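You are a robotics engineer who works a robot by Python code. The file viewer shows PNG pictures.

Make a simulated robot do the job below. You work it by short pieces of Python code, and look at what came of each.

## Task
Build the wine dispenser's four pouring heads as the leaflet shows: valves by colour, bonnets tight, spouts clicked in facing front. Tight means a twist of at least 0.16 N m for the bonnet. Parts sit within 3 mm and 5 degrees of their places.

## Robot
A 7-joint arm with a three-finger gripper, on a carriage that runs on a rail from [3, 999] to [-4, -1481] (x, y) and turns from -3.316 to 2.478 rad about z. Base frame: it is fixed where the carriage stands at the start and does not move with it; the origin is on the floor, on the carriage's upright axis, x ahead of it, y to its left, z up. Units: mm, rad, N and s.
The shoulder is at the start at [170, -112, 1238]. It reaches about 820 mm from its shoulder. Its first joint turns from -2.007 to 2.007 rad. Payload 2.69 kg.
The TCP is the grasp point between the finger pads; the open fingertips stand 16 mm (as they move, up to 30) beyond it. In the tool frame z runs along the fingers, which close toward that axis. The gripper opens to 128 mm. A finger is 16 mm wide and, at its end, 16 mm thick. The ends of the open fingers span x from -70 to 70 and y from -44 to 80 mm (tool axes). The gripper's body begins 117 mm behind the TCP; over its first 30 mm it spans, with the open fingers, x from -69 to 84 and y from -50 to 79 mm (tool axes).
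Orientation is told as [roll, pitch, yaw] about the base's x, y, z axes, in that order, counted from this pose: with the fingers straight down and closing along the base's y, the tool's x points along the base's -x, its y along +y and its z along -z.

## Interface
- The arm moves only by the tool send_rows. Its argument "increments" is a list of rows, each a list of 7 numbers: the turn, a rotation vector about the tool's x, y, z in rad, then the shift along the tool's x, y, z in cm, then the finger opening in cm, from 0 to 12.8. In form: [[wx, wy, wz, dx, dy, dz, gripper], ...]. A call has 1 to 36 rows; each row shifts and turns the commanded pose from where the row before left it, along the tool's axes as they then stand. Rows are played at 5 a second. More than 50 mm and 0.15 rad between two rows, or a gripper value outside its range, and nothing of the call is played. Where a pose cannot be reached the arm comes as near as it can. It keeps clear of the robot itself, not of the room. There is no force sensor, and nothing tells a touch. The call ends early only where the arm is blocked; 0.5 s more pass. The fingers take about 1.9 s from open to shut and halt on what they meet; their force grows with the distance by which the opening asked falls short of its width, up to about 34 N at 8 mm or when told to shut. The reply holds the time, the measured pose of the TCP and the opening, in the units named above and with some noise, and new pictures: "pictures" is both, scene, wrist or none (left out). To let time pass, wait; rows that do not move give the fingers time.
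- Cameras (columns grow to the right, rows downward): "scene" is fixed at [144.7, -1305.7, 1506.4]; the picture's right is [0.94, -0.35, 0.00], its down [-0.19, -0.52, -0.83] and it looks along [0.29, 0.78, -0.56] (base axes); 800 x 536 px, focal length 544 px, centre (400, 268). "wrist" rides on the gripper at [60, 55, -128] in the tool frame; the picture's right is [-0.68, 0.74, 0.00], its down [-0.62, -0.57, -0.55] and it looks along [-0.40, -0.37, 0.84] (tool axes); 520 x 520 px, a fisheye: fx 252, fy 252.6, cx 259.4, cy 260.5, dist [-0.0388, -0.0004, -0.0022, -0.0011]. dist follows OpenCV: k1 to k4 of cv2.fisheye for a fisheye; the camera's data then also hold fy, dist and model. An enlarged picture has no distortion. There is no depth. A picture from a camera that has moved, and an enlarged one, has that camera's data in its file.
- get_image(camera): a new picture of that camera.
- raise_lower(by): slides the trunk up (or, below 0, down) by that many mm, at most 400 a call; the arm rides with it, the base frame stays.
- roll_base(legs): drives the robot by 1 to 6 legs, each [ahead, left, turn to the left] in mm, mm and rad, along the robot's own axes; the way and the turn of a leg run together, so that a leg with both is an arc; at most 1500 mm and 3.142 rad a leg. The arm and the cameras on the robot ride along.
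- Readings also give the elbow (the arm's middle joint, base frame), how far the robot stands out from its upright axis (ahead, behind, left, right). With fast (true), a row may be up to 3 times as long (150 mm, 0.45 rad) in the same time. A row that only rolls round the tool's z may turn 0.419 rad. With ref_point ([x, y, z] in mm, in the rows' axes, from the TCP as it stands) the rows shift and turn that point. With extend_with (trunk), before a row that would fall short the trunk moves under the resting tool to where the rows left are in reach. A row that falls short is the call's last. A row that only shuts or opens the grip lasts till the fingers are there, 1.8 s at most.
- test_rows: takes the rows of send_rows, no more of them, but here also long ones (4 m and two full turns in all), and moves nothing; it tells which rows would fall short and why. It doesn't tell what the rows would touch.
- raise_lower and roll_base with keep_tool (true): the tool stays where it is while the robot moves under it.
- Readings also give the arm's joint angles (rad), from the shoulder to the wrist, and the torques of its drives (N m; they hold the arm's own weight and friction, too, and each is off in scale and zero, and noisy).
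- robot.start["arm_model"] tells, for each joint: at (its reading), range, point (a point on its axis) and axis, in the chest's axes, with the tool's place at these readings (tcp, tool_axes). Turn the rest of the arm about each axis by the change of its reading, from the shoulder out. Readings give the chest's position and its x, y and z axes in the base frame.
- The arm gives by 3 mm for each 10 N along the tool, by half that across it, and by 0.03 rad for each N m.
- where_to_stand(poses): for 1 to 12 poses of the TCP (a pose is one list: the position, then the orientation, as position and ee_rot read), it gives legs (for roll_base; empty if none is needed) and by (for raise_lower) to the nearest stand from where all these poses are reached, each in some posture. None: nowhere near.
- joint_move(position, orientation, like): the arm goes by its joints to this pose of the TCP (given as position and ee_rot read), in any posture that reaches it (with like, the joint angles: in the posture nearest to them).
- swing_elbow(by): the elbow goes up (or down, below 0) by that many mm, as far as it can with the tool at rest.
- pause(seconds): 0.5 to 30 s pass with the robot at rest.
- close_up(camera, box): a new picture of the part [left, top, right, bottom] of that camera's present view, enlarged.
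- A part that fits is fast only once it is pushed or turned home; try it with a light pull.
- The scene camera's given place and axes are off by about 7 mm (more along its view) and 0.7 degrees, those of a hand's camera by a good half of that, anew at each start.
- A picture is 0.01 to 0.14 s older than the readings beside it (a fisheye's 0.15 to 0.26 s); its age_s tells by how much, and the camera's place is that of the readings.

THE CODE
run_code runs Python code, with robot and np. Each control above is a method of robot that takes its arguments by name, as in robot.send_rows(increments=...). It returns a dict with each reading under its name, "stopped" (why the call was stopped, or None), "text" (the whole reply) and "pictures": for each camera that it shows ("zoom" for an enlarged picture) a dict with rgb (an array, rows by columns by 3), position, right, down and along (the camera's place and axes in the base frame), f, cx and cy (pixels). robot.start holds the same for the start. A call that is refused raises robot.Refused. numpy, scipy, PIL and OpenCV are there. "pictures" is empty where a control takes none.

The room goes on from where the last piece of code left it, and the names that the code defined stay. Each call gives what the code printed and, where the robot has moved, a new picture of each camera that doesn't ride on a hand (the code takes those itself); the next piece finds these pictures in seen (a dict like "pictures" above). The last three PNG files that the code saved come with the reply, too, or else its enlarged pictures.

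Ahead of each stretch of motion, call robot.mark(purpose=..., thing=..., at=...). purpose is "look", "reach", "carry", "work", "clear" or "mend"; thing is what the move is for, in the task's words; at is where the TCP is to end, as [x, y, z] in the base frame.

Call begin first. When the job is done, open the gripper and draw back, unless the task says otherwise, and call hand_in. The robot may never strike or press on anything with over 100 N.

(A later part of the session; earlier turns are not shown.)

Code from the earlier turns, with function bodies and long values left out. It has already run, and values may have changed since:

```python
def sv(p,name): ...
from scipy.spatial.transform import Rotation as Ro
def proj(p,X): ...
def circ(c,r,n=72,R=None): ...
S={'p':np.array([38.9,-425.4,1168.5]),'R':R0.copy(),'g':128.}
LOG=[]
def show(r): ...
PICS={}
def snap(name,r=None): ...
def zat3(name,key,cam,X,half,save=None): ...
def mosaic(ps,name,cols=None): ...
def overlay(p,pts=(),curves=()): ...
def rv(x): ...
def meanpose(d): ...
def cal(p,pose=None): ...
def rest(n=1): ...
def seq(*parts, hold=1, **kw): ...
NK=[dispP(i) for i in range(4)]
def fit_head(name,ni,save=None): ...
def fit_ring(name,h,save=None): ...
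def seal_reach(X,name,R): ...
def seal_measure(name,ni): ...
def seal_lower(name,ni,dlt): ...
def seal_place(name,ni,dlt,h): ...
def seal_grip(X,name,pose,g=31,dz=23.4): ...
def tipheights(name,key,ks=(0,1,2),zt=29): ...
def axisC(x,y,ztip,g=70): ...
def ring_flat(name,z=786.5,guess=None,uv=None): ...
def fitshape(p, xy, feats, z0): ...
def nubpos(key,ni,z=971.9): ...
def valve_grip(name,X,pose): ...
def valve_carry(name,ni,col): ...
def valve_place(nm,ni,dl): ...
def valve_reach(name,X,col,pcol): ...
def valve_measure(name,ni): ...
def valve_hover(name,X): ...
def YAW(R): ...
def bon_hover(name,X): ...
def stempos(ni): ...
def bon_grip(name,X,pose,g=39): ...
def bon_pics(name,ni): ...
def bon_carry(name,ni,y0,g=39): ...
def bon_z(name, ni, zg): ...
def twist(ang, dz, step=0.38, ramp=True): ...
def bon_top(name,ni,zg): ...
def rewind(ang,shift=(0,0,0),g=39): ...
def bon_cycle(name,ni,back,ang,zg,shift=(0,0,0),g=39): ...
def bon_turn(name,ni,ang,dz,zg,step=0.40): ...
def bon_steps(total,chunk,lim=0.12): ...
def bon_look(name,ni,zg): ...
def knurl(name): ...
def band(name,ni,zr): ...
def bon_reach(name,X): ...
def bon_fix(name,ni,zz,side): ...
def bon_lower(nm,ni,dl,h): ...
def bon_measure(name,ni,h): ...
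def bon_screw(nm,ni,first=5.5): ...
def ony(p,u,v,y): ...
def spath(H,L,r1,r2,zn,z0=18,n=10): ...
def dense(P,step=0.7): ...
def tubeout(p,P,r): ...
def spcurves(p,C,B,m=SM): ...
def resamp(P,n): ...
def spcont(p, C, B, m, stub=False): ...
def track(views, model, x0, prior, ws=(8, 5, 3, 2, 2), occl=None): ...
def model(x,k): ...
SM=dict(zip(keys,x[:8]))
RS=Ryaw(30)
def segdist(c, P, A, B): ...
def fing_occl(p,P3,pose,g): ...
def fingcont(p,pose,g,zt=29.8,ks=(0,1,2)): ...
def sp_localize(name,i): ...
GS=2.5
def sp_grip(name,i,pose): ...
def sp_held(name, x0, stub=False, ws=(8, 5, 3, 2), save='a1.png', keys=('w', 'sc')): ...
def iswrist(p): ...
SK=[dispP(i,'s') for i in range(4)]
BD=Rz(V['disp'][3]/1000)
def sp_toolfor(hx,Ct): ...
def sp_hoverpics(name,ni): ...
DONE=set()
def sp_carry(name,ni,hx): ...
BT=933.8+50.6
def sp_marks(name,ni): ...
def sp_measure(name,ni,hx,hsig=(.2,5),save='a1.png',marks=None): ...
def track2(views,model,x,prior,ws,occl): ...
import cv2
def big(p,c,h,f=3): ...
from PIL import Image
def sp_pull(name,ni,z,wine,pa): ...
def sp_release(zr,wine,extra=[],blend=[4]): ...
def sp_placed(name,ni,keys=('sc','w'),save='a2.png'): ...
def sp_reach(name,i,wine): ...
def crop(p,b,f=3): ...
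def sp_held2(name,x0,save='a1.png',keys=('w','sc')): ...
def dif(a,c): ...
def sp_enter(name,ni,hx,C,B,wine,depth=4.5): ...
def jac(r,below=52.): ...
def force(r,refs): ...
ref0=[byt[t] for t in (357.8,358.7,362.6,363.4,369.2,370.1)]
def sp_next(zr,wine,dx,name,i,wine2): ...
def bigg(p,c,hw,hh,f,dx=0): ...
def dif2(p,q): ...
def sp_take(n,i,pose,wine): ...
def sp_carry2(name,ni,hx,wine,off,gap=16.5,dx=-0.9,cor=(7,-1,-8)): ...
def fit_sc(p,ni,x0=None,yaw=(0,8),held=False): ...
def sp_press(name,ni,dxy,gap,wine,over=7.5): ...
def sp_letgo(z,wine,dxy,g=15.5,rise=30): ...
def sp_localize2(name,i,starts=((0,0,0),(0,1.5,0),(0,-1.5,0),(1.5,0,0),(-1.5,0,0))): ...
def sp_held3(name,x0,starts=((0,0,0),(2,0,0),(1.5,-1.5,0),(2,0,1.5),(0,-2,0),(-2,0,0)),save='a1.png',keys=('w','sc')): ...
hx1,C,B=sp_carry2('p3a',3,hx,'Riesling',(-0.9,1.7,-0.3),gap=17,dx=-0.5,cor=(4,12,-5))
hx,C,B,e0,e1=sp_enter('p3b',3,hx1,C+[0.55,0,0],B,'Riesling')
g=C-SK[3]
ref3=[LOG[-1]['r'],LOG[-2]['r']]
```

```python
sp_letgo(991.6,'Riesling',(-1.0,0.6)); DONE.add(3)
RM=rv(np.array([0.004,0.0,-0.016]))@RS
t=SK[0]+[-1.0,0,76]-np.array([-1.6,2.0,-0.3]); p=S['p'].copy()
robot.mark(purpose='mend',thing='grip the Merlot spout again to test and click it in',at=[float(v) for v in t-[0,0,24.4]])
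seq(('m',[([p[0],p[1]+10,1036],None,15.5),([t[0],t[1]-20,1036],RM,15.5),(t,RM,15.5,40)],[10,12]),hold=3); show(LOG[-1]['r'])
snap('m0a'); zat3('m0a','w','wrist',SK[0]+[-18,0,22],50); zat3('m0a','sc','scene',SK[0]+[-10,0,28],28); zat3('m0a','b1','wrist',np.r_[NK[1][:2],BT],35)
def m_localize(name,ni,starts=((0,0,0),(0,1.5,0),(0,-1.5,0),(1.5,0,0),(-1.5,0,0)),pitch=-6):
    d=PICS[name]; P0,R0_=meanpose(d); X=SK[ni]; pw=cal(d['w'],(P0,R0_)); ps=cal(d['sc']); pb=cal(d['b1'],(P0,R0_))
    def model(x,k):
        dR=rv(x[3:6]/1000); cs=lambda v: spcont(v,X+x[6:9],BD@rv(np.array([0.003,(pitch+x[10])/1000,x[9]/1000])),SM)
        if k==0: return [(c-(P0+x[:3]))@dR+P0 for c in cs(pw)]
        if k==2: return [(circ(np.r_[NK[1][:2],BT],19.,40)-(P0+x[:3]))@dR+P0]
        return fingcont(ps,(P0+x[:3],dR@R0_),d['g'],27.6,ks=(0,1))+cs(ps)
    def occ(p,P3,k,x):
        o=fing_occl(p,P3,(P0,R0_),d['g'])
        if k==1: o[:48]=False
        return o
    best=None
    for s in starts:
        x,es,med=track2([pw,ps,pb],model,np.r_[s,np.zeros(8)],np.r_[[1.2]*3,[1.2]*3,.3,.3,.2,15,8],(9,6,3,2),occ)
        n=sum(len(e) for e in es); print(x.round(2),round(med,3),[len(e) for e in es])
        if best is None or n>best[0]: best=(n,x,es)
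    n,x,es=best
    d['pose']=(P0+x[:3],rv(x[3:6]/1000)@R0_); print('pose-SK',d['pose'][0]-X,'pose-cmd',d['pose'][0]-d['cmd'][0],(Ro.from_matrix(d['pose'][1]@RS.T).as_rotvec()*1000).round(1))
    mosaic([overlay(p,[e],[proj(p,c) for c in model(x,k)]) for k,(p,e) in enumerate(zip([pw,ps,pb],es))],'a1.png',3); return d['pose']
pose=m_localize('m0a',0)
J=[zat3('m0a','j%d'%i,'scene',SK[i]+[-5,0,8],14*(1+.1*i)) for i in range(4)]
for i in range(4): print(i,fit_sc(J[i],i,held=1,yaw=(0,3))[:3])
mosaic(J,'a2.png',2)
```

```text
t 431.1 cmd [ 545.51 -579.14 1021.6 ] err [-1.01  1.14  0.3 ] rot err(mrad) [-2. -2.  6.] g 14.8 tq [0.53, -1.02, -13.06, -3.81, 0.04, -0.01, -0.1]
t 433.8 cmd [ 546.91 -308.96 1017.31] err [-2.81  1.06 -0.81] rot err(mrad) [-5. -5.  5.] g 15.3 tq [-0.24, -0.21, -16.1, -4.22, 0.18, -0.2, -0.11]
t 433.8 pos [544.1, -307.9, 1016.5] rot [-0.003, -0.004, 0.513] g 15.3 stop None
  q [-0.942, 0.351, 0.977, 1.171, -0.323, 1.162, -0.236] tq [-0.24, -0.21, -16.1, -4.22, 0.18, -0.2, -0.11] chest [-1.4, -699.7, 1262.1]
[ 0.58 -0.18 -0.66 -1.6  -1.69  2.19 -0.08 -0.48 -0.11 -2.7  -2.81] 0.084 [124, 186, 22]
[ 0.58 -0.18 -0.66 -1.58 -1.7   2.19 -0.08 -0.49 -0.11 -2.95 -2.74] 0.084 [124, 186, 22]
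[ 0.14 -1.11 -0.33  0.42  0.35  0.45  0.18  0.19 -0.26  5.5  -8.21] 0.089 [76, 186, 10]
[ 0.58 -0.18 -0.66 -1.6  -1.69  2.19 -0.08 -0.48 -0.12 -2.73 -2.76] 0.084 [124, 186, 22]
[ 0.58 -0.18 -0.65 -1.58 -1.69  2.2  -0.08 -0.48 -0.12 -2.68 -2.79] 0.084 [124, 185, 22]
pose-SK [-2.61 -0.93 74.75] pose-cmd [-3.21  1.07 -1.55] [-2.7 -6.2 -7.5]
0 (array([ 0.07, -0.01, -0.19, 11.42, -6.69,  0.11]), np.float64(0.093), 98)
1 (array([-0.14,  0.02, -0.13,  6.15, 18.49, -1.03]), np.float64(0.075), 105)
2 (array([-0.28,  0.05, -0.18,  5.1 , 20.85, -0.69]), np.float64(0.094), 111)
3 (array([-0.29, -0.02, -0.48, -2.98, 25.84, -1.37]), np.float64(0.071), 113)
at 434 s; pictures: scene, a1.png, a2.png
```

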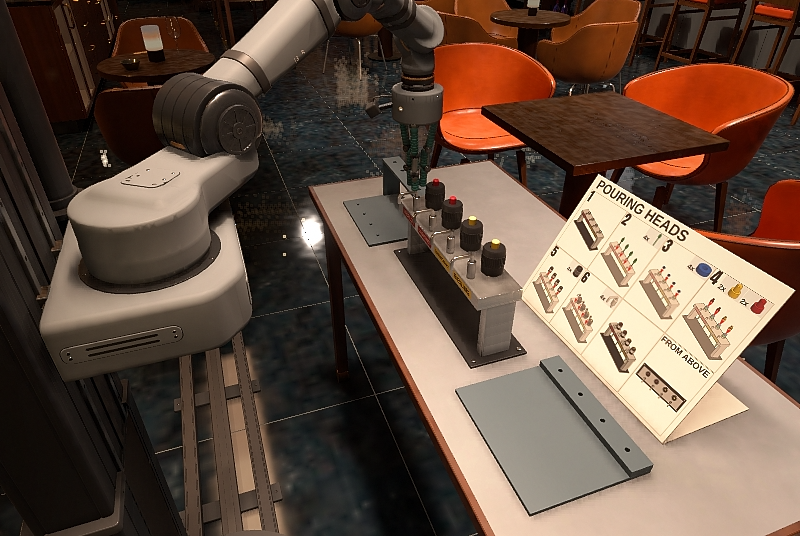

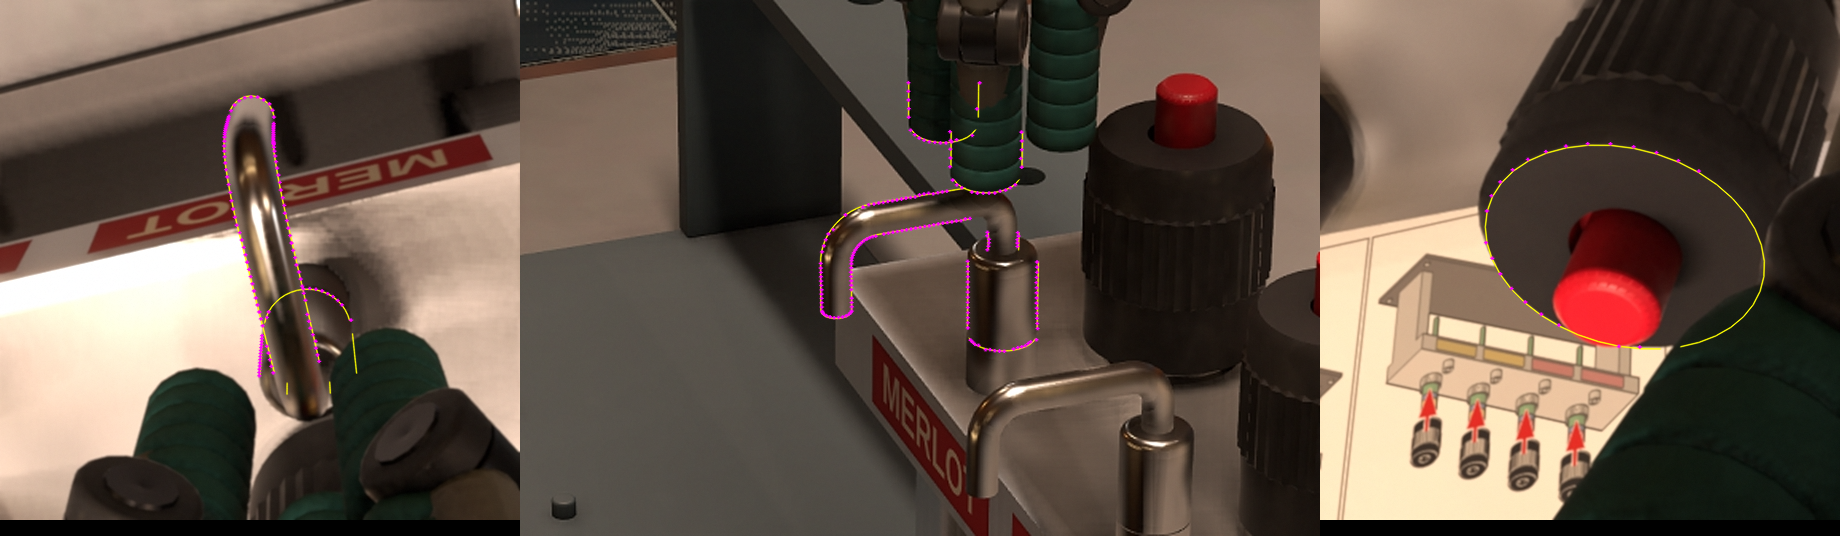

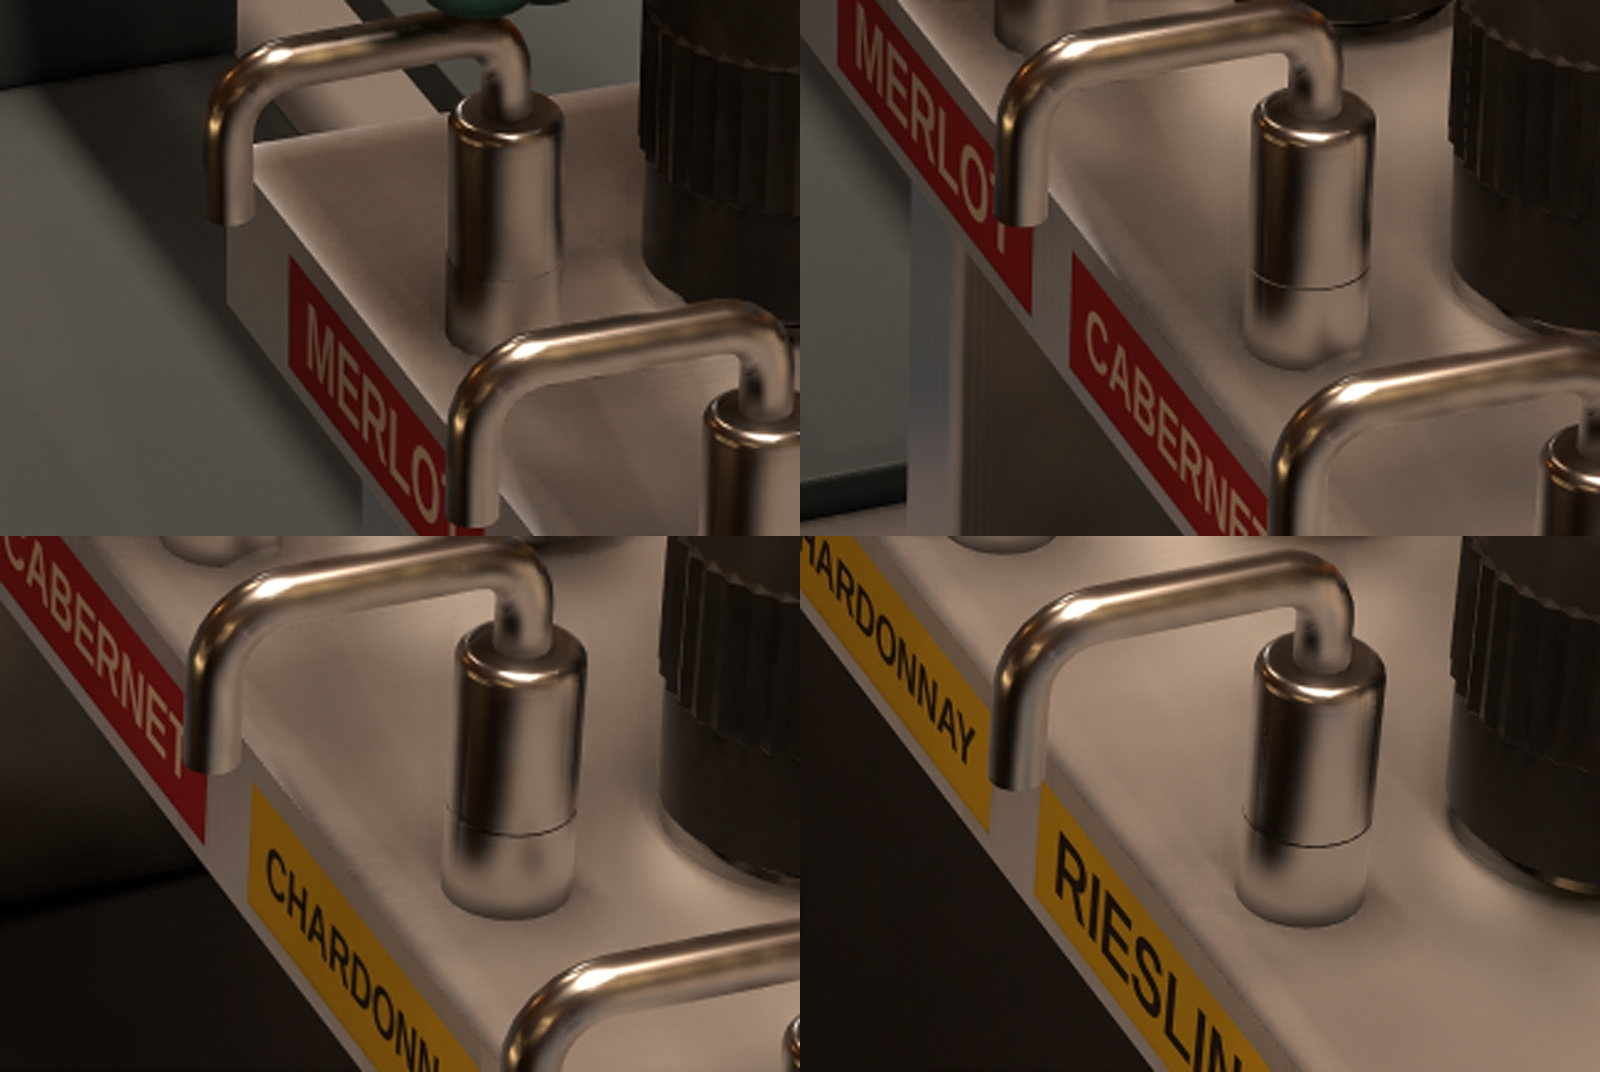

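```python
off=pose[0]-S['p']; T=lambda v: SK[0]+np.array(v)-off
t=T([-0.9,-0.2,52.0])
robot.mark(purpose='mend',thing='grip the Merlot spout again to test and click it in',at=[float(v) for v in t])
seq(('m',[(T([-2.5,-0.3,68]),None,15.5,20),(T([-2.4,-0.2,58]),None,15.5,20)],2),('p',[(T([-1.8,-0.2,54.5]),S['R'].copy(),12.0),(t,S['R'].copy(),12.0)]),('w',1),('g',GS),hold=2); show(LOG[-1]['r'])
refm=[LOG[-2]['r']]+ref0
d=snap('m0b'); pa=zat3('m0b','j','scene',SK[0]+[-5,0,8],14); print(force(LOG[-1]['r'],refm)[0],fit_sc(pa,0,held=1,yaw=(0,3))[:3])
assert 7.5<d['g']<10.5
sp_pull('m0c',0,S['p'][2]+1.5,'Merlot',pa); print(force(LOG[-1]['r'],refm)[0])
```

```text
t 436.2 cmd [ 548.63 -308.23  994.57] err [-1.33 -0.07  1.13] rot err(mrad) [-6. -2.  7.] g 9.2 tq [0.29, -0.19, -15.75, -3.85, -0.02, -0.05, -0.11]
t 436.2 pos [547.3, -308.3, 995.7] rot [-0.003, -0.001, 0.515] g 9.2 stop None
  q [-0.935, 0.344, 1.031, 1.15, -0.309, 1.126, -0.227] tq [0.29, -0.19, -15.75, -3.85, -0.02, -0.05, -0.11] chest [-1.5, -699.7, 1262.1]
[-0.3 -0.7 -0.2] (array([-0.02,  0.03,  0.02,  3.62, 16.29, -1.06]), np.float64(0.1), 105)
t 437.1 cmd [ 548.63 -308.23  996.07] err [-1.23  0.03 -0.37] rot err(mrad) [-8.  1.  8.] g 9.2 tq [0.36, -0.49, -16.84, -5.16, 0.05, -0.13, -0.1]
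t 437.1 pos [547.4, -308.2, 995.7] rot [-0.003, 0.003, 0.516] g 9.2 stop None
  q [-0.935, 0.344, 1.031, 1.15, -0.311, 1.127, -0.227] tq [0.36, -0.49, -16.84, -5.16, 0.05, -0.13, -0.1] chest [-1.2, -699.6, 1262.1]
[ 0.1 -0.2  2.4]
at 437 s; pictures: scene, a1.png
```

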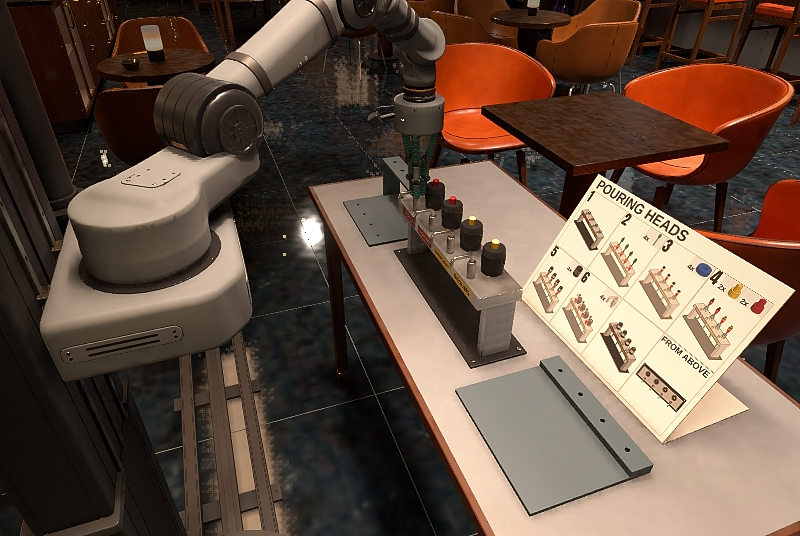

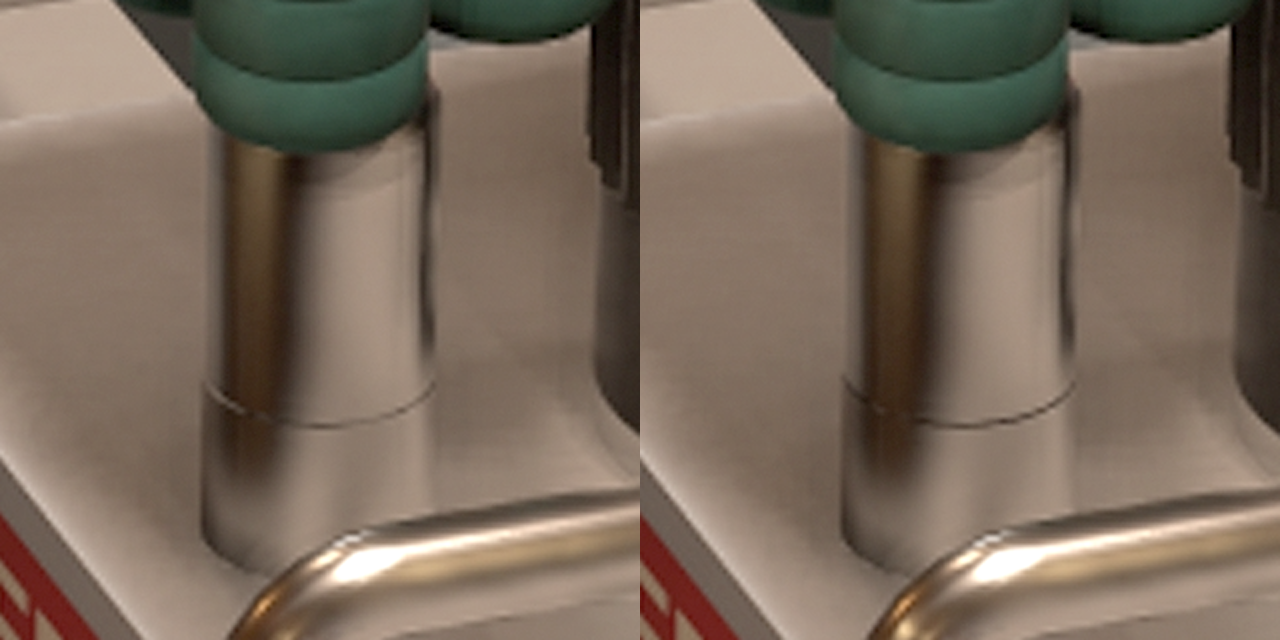

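```python
t=S['p']+[0,0,13.2]
robot.mark(purpose='mend',thing='lift the Merlot spout clear to press it home again',at=[float(v) for v in t])
seq(('m',[(t,None,GS,15)],1),hold=3); show(LOG[-1]['r'])
DONE.discard(0); sp_hoverpics('m0d',0); hx1,C,B=sp_measure('m0d',0,np.array([0.3,0.2,54.0,0,12,8.]),hsig=(.8,12))
```

```text
t 438.2 cmd [ 548.63 -308.23 1009.27] err [-2.03  0.93  0.53] rot err(mrad) [-8.  0.  8.] g 9.2 tq [0.4, -0.43, -15.79, -4.64, 0.09, -0.13, -0.05]
t 438.2 pos [546.6, -307.3, 1009.8] rot [-0.003, 0.002, 0.516] g 9.2 stop None
  q [-0.956, 0.372, 1.0, 1.14, -0.326, 1.176, -0.248] tq [0.4, -0.43, -15.79, -4.64, 0.09, -0.13, -0.05] chest [-2.1, -697.4, 1260.2]
 stage 0 hand [-0.12  1.37  0.08  0.73  0.49 -0.27] in hand [ 0.3  0.2 54.   0.  12.   8. ] res 0.115 [27, 11] tip-socket [-1.27  0.75  3.35]
 stage 1 hand [ 0.21  1.07 -0.34  0.5   0.07 -0.41] in hand [ 0.32  0.17 54.4  -2.06 13.89  3.22] res 0.069 [21, 147, 88] tip-socket [-0.94  0.38  2.53]
bottom - socket [-0.79  0.44 13.7 ] turn(mrad) [-6. 14. -4.] pose-cmd [-2.75  1.92 -0.16]
at 438 s; pictures: scene, a1.png
```

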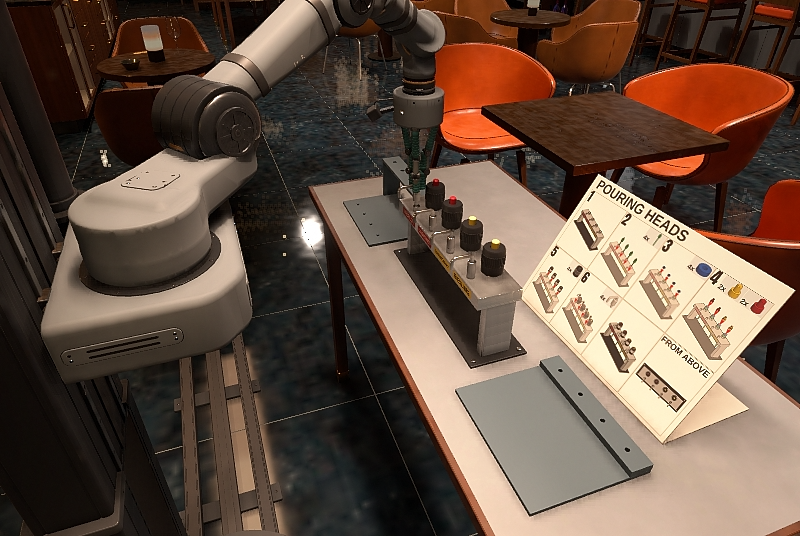

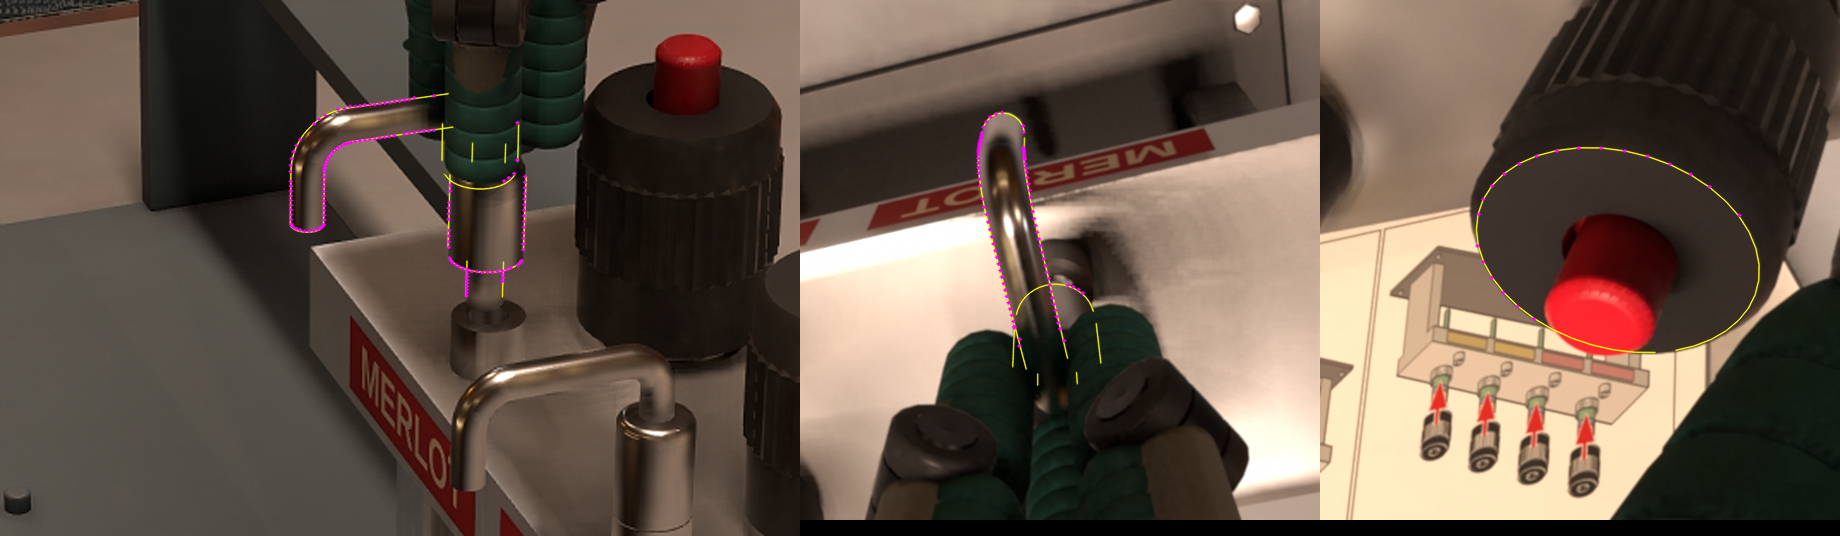

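```python
C0=C.copy(); t=S['p']+[0,0,-1.5]
robot.mark(purpose='mend',thing='line the Merlot spout up with its socket again',at=[float(v) for v in t])
seq(('m',[(t,None,GS,12)],1),hold=3); show(LOG[-1]['r'])
sp_hoverpics('m0e',0); hx1,C,B=sp_measure('m0e',0,hx1,hsig=(.2,4)); print(C-C0,force(LOG[-1]['r'],refm)[0])
b=(270,90,600,390)
A=[cv2.cvtColor(crop(PICS[n]['sc'],b,3),cv2.COLOR_RGB2GRAY) for n in ('m0d','m0e')]; Image.fromarray(np.dstack([A[0],A[1],A[1]])).save('a2.png')
```

```text
t 439.1 cmd [ 548.63 -308.23 1007.77] err [-2.13  0.13  0.03] rot err(mrad) [-7. -1.  4.] g 9.2 tq [0.09, -0.47, -16.24, -4.55, 0.12, -0.14, -0.1]
t 439.1 pos [546.5, -308.1, 1007.8] rot [-0.003, 0.0, 0.512] g 9.2 stop None
  q [-0.956, 0.372, 1.004, 1.138, -0.326, 1.175, -0.248] tq [0.09, -0.47, -16.24, -4.55, 0.12, -0.14, -0.1] chest [-2.0, -697.4, 1260.2]
 stage 0 hand [ 0.33  1.41  1.04  0.72  0.52 -0.39] in hand [ 0.32  0.17 54.4  -2.06 13.89  3.22] res 0.085 [29, 11] tip-socket [-0.97  0.58  1.62]
 stage 1 hand [ 0.79  0.98  0.46  0.7   0.34 -0.69] in hand [ 0.39  0.26 54.21 -1.57 13.69  2.49] res 0.069 [29, 153, 91] tip-socket [-0.61  0.19  1.23]
bottom - socket [-0.45  0.23 12.4 ] turn(mrad) [-4. 14. -6.] pose-cmd [-2.27  1.58 -0.15]
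[ 0.34 -0.21 -1.31] [-0.   0.   0.8]
at 439 s; pictures: scene, a1.png, a2.png
```

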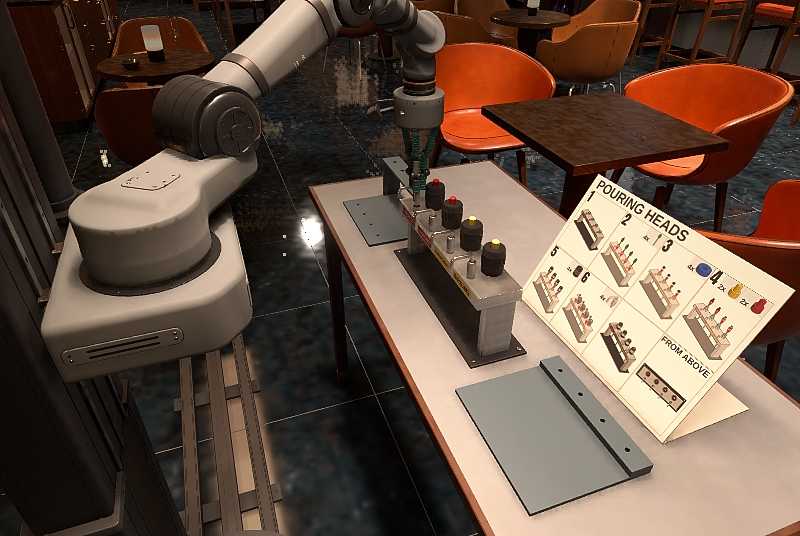

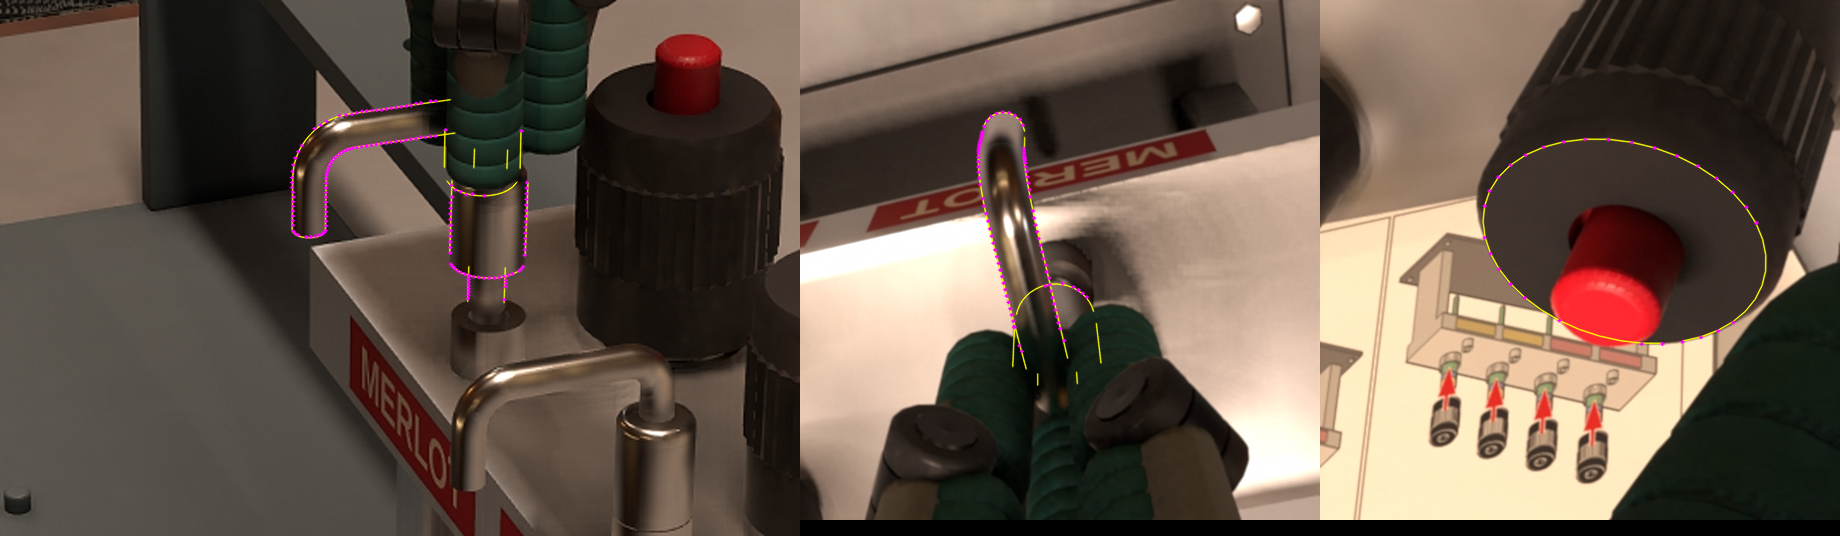

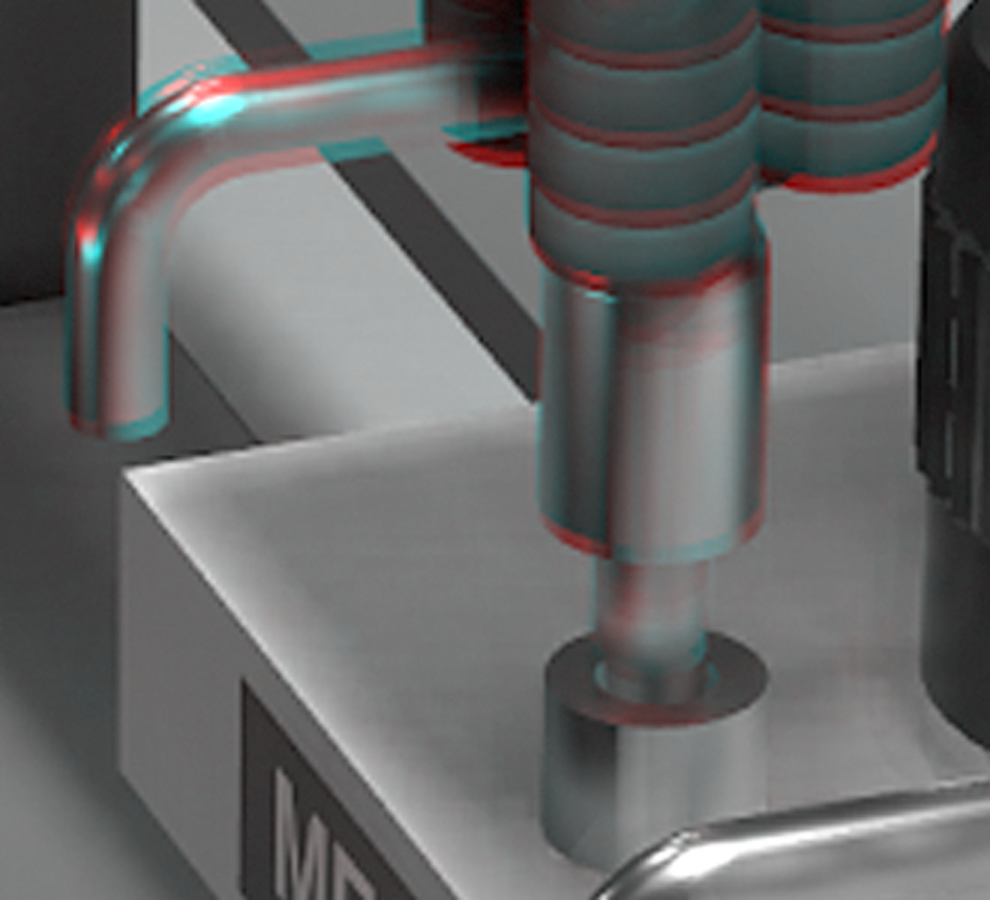

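```python
refm=[LOG[-1]['r'],LOG[-2]['r']]+ref0
zn,zr,pa=sp_press('m0f',0,(0.25,-0.1),12.4,'Merlot'); F=force(LOG[-1]['r'],refm)[0]; print(zn,zr,F)
print(fit_sc(pa,0,held=1,yaw=(0,3))[:3])
zp=min(0.5*(zn+1.4)+0.5*(S['p'][2]+(2.6-F[2])/2.05),zn+1.7); print(zp-zn)
sp_pull('m0f',0,zp,'Merlot',pa); Fp=force(LOG[-1]['r'],refm)[0]; print(Fp,fit_sc(PICS['m0fb']['j'],0,held=1,yaw=(0,3))[:3])
```

```text
t 440.6 cmd [ 548.88 -308.33  987.87] err [-2.68  1.03  6.63] rot err(mrad) [-5. -5.  6.] g 9.2 tq [0.04, -0.43, -10.03, -1.57, 0.11, -0.26, -0.07]
t 440.6 pos [546.2, -307.3, 994.5] rot [-0.003, -0.004, 0.514] g 9.2 stop None
  q [-0.956, 0.374, 1.035, 1.136, -0.312, 1.136, -0.237] tq [0.04, -0.43, -10.03, -1.57, 0.11, -0.26, -0.07] chest [-2.1, -698.0, 1260.1]
995.3676638947003 994.5 [  0.3   0.2 -12.9]
(array([ 0.01,  0.02,  0.02,  1.96, 15.2 , -1.62]), np.float64(0.099), 103)
0.7304878048779528
t 441.7 cmd [ 548.88 -308.33  996.1 ] err [-2.48  1.13 -1.6 ] rot err(mrad) [-7. -1.  8.] g 9.2 tq [-0.03, -0.7, -17.08, -5.24, 0.19, -0.19, -0.06]
t 441.7 pos [546.4, -307.2, 994.5] rot [-0.003, 0.001, 0.516] g 9.2 stop None
  q [-0.956, 0.372, 1.03, 1.14, -0.314, 1.14, -0.237] tq [-0.03, -0.7, -17.08, -5.24, 0.19, -0.19, -0.06] chest [-1.6, -697.8, 1260.0]
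[0.1 0.5 2.4] (array([-0.25,  0.01, -0.3 , -1.03, 27.38, -0.8 ]), np.float64(0.116), 110)
at 442 s; pictures: scene, a1.png
```

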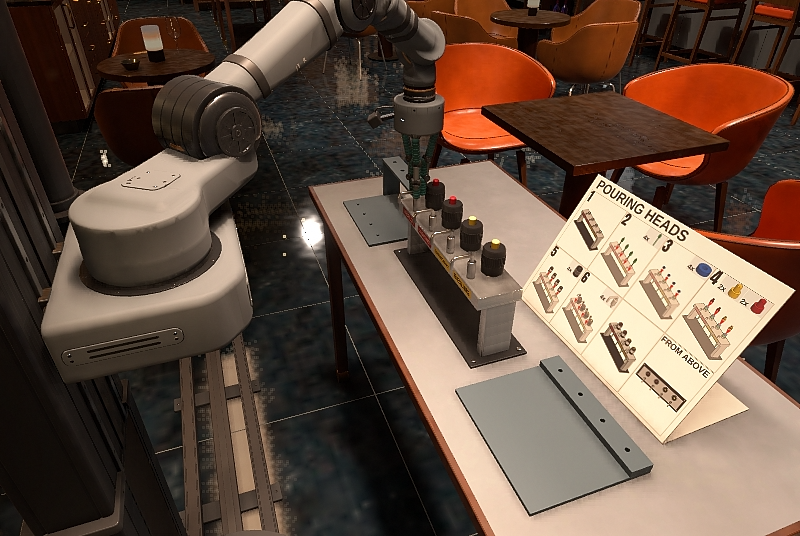

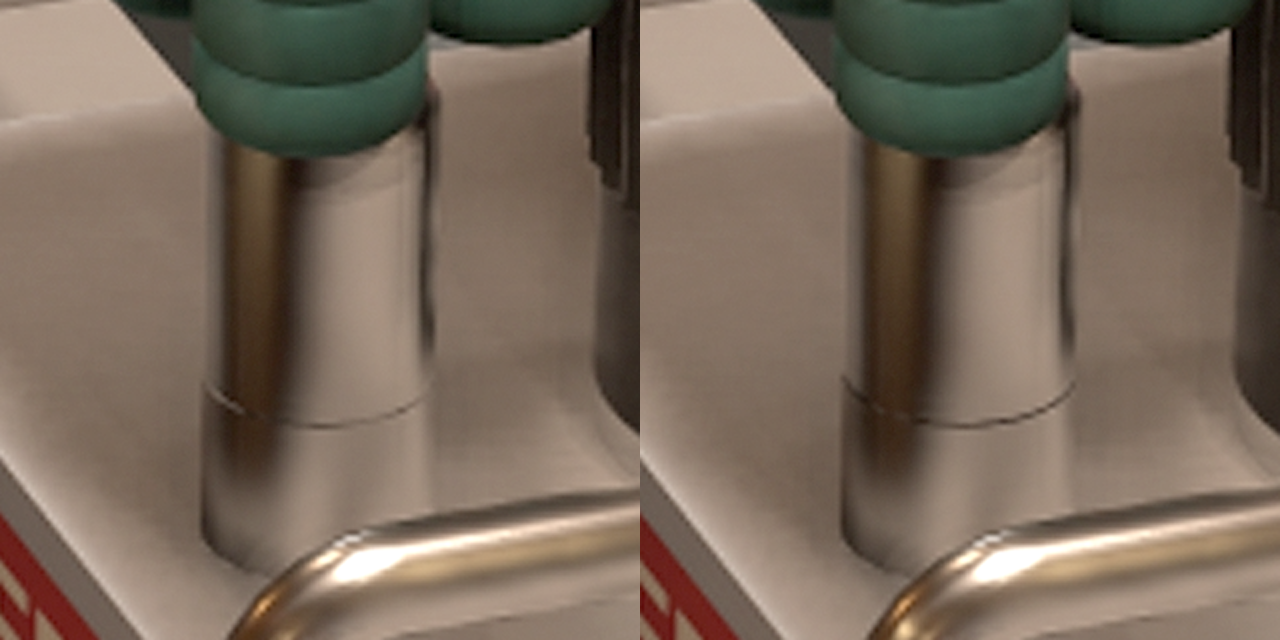

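```python
sp_letgo(994.2,'Merlot',(-0.8,-0.1),g=15.5,rise=34); DONE.add(0); show(LOG[-1]['r'])
snap('m0g')
J=[zat3('m0g','j%d'%i,'scene',SK[i]+[-5,0,8],14*(1+.1*i)) for i in range(4)]
for i in range(4): print(i,fit_sc(J[i],i,held=1,yaw=(0,3))[:3],fit_sc(J[i],i,held=0,yaw=(0,3))[:3])
mosaic(J,'a2.png',2)
```

```text
t 443.8 cmd [ 548.48 -308.43 1028.2 ] err [-3.08  0.93  1.9 ] rot err(mrad) [-6. -5.  6.] g 15.3 tq [0.46, -0.68, -15.65, -4.52, 0.03, -0.01, -0.13]
t 443.8 pos [545.4, -307.5, 1030.1] rot [-0.004, -0.004, 0.514] g 15.3 stop None
  q [-0.942, 0.354, 0.955, 1.148, -0.34, 1.216, -0.258] tq [0.46, -0.68, -15.65, -4.52, 0.03, -0.01, -0.13] chest [-1.7, -697.7, 1260.1]
0 (array([-0.02,  0.03,  0.03,  2.61, 15.65, -0.9 ]), np.float64(0.088), 104) (array([-0.04,  0.06,  0.02,  0.05, 13.3 ,  1.24]), np.float64(0.078), 144)
1 (array([-0.13,  0.03, -0.12,  6.52, 18.01, -0.96]), np.float64(0.074), 105) (array([-0.13,  0.06, -0.13,  2.41, 15.02,  1.47]), np.float64(0.094), 136)
2 (array([-0.27,  0.05, -0.17,  5.22, 20.41, -0.77]), np.float64(0.09), 110) (array([-0.23,  0.06, -0.15, -0.66, 14.28,  1.89]), np.float64(0.093), 133)
3 (array([-0.3 , -0.02, -0.5 , -3.26, 26.54, -1.41]), np.float64(0.072), 113) (array([-0.3 ,  0.02, -0.49, -6.81, 23.71,  1.37]), np.float64(0.071), 147)
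at 444 s; pictures: scene, a2.png
```

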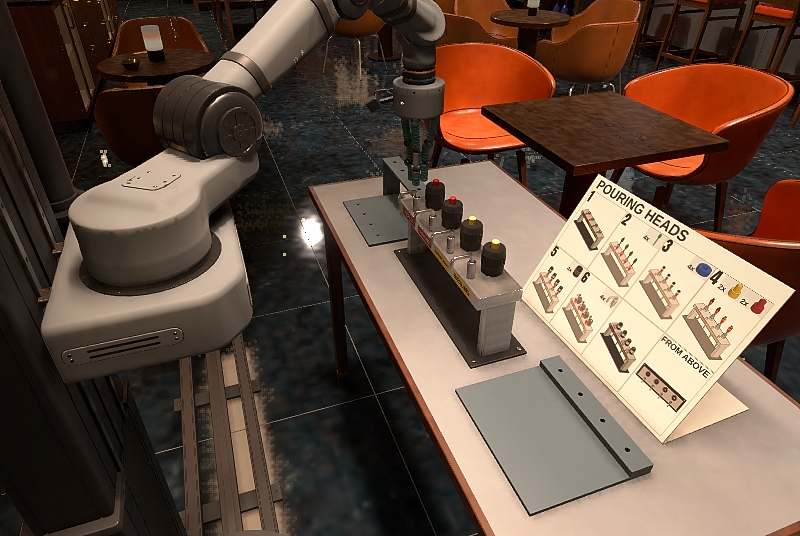

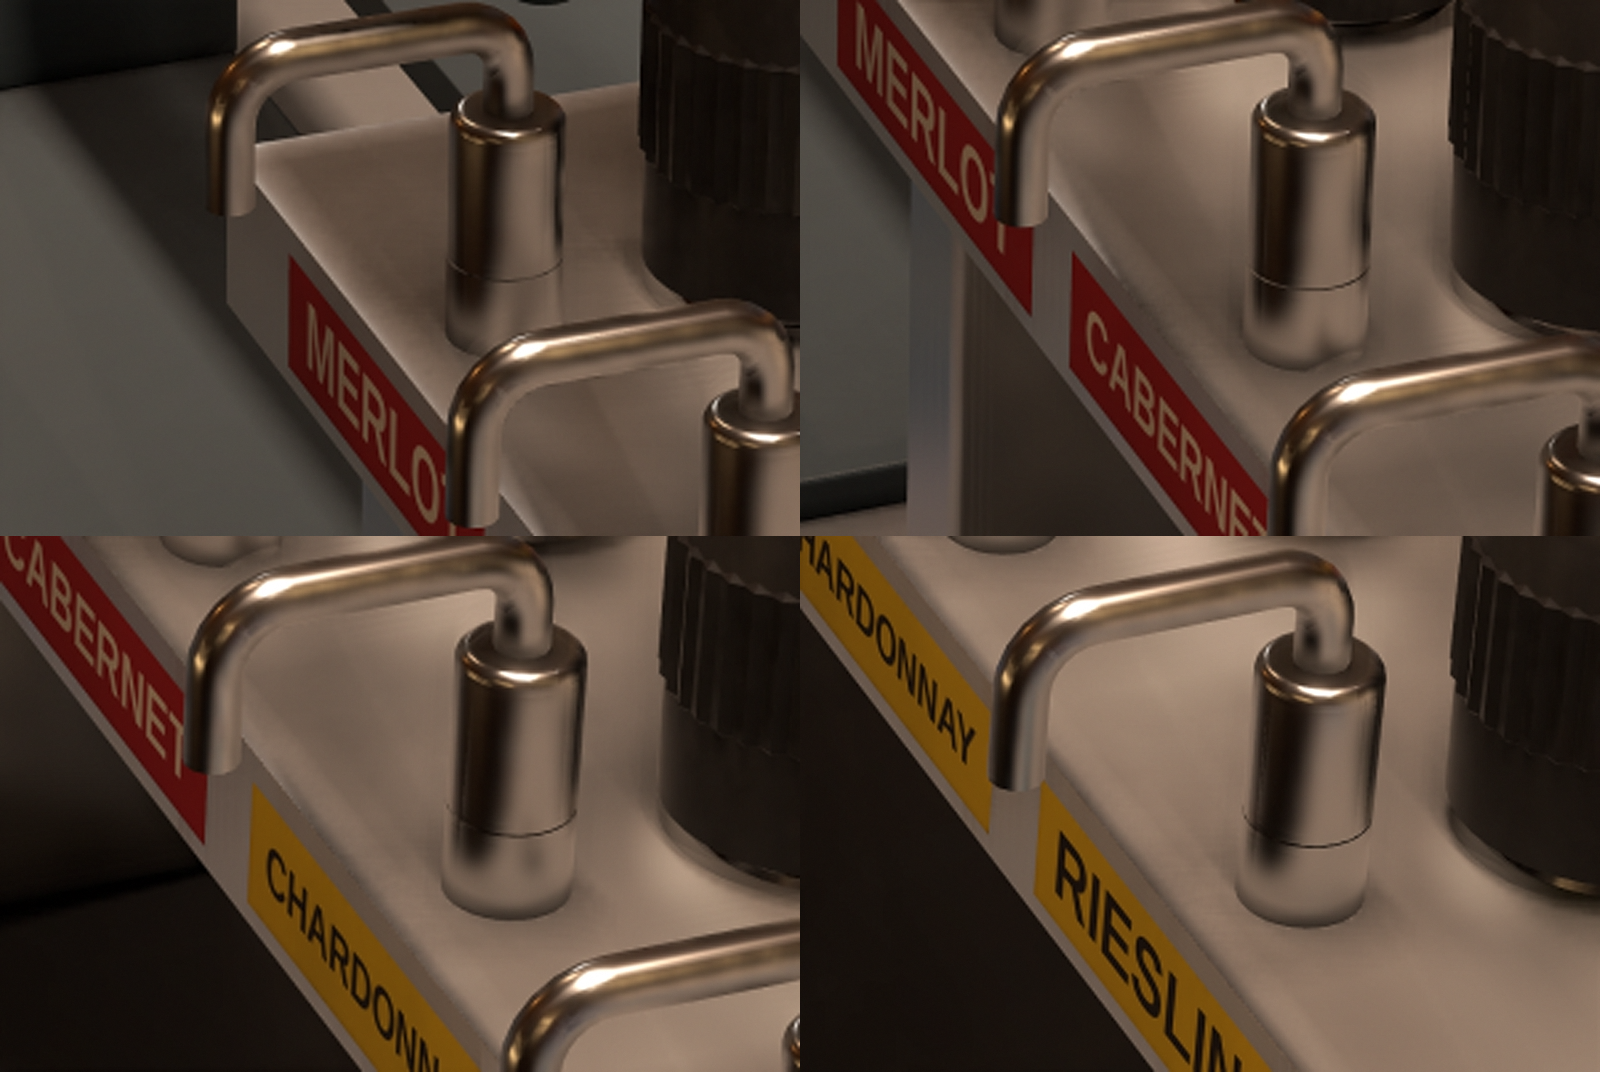

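```python
p=S['p'].copy(); t=np.array([495.,-370,1130])
robot.mark(purpose='clear',thing='wine dispenser',at=[float(v) for v in t])
seq(('m',[(p+[-3,-3,30],None,24),(t,None,90)],20),hold=3); show(LOG[-1]['r'])
d=snap('fin')
a=zat3('fin','all','scene',np.array([565,-442,945.]),85); b=zat3('fin','w','wrist',np.array([560,-442,960.]),150)
mosaic([a,b],'a1.png')
J=[zat3('fin','j%d'%i,'scene',SK[i]+[-5,0,8],14*(1+.1*i)) for i in range(4)]
for i in range(4): print(i,fit_sc(J[i],i,held=0,yaw=(0,3))[:3])
lf=robot.close_up(camera='scene',box=[510,170,800,450])['pictures']['zoom']; sv(lf,'a2.png')
sv(d['wrist'],'a3.png')
```

```text
t 445.6 cmd [ 495. -370. 1130.] err [-2.3  1.3 -0.2] rot err(mrad) [-0. -0.  7.] g 90.1 tq [0.43, -0.77, -12.09, -4.95, 0.06, 0.0, -0.07]
t 445.6 pos [492.7, -368.7, 1129.8] rot [0.003, -0.002, 0.515] g 90.1 stop None
  q [-0.976, 0.454, 0.531, 1.531, -0.349, 1.269, -0.349] tq [0.43, -0.77, -12.09, -4.95, 0.06, 0.0, -0.07] chest [-1.9, -697.9, 1260.1]
0 (array([-0.11,  0.08,  0.02,  2.63, 15.63,  1.58]), np.float64(0.089), 145)
1 (array([-0.14,  0.06, -0.15,  1.03, 16.26,  0.93]), np.float64(0.094), 138)
2 (array([-0.22,  0.07, -0.13,  0.51, 13.82,  2.01]), np.float64(0.102), 126)
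3 (array([-0.28,  0.02, -0.47, -6.61, 22.94,  1.09]), np.float64(0.067), 149)
at 446 s; pictures: scene, a1.png, a2.png, a3.png
```

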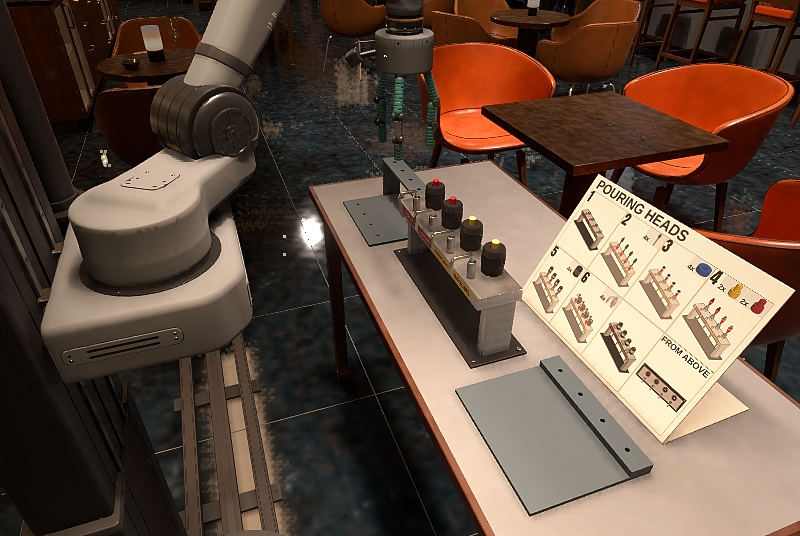

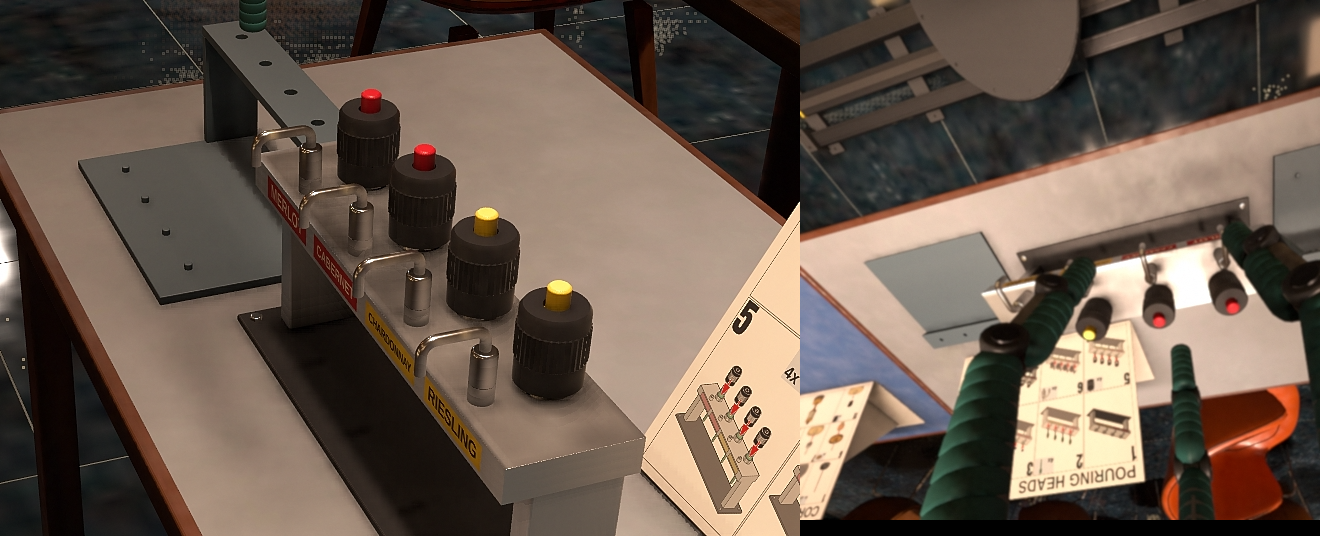

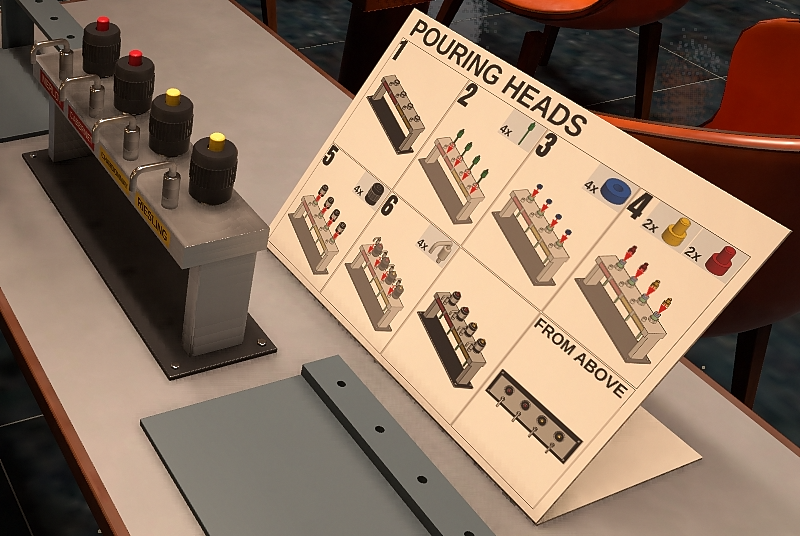

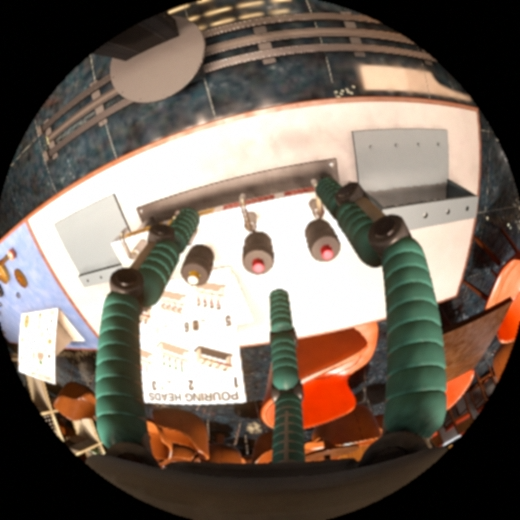

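Request:
hand_in()

```text
Handed in.
```

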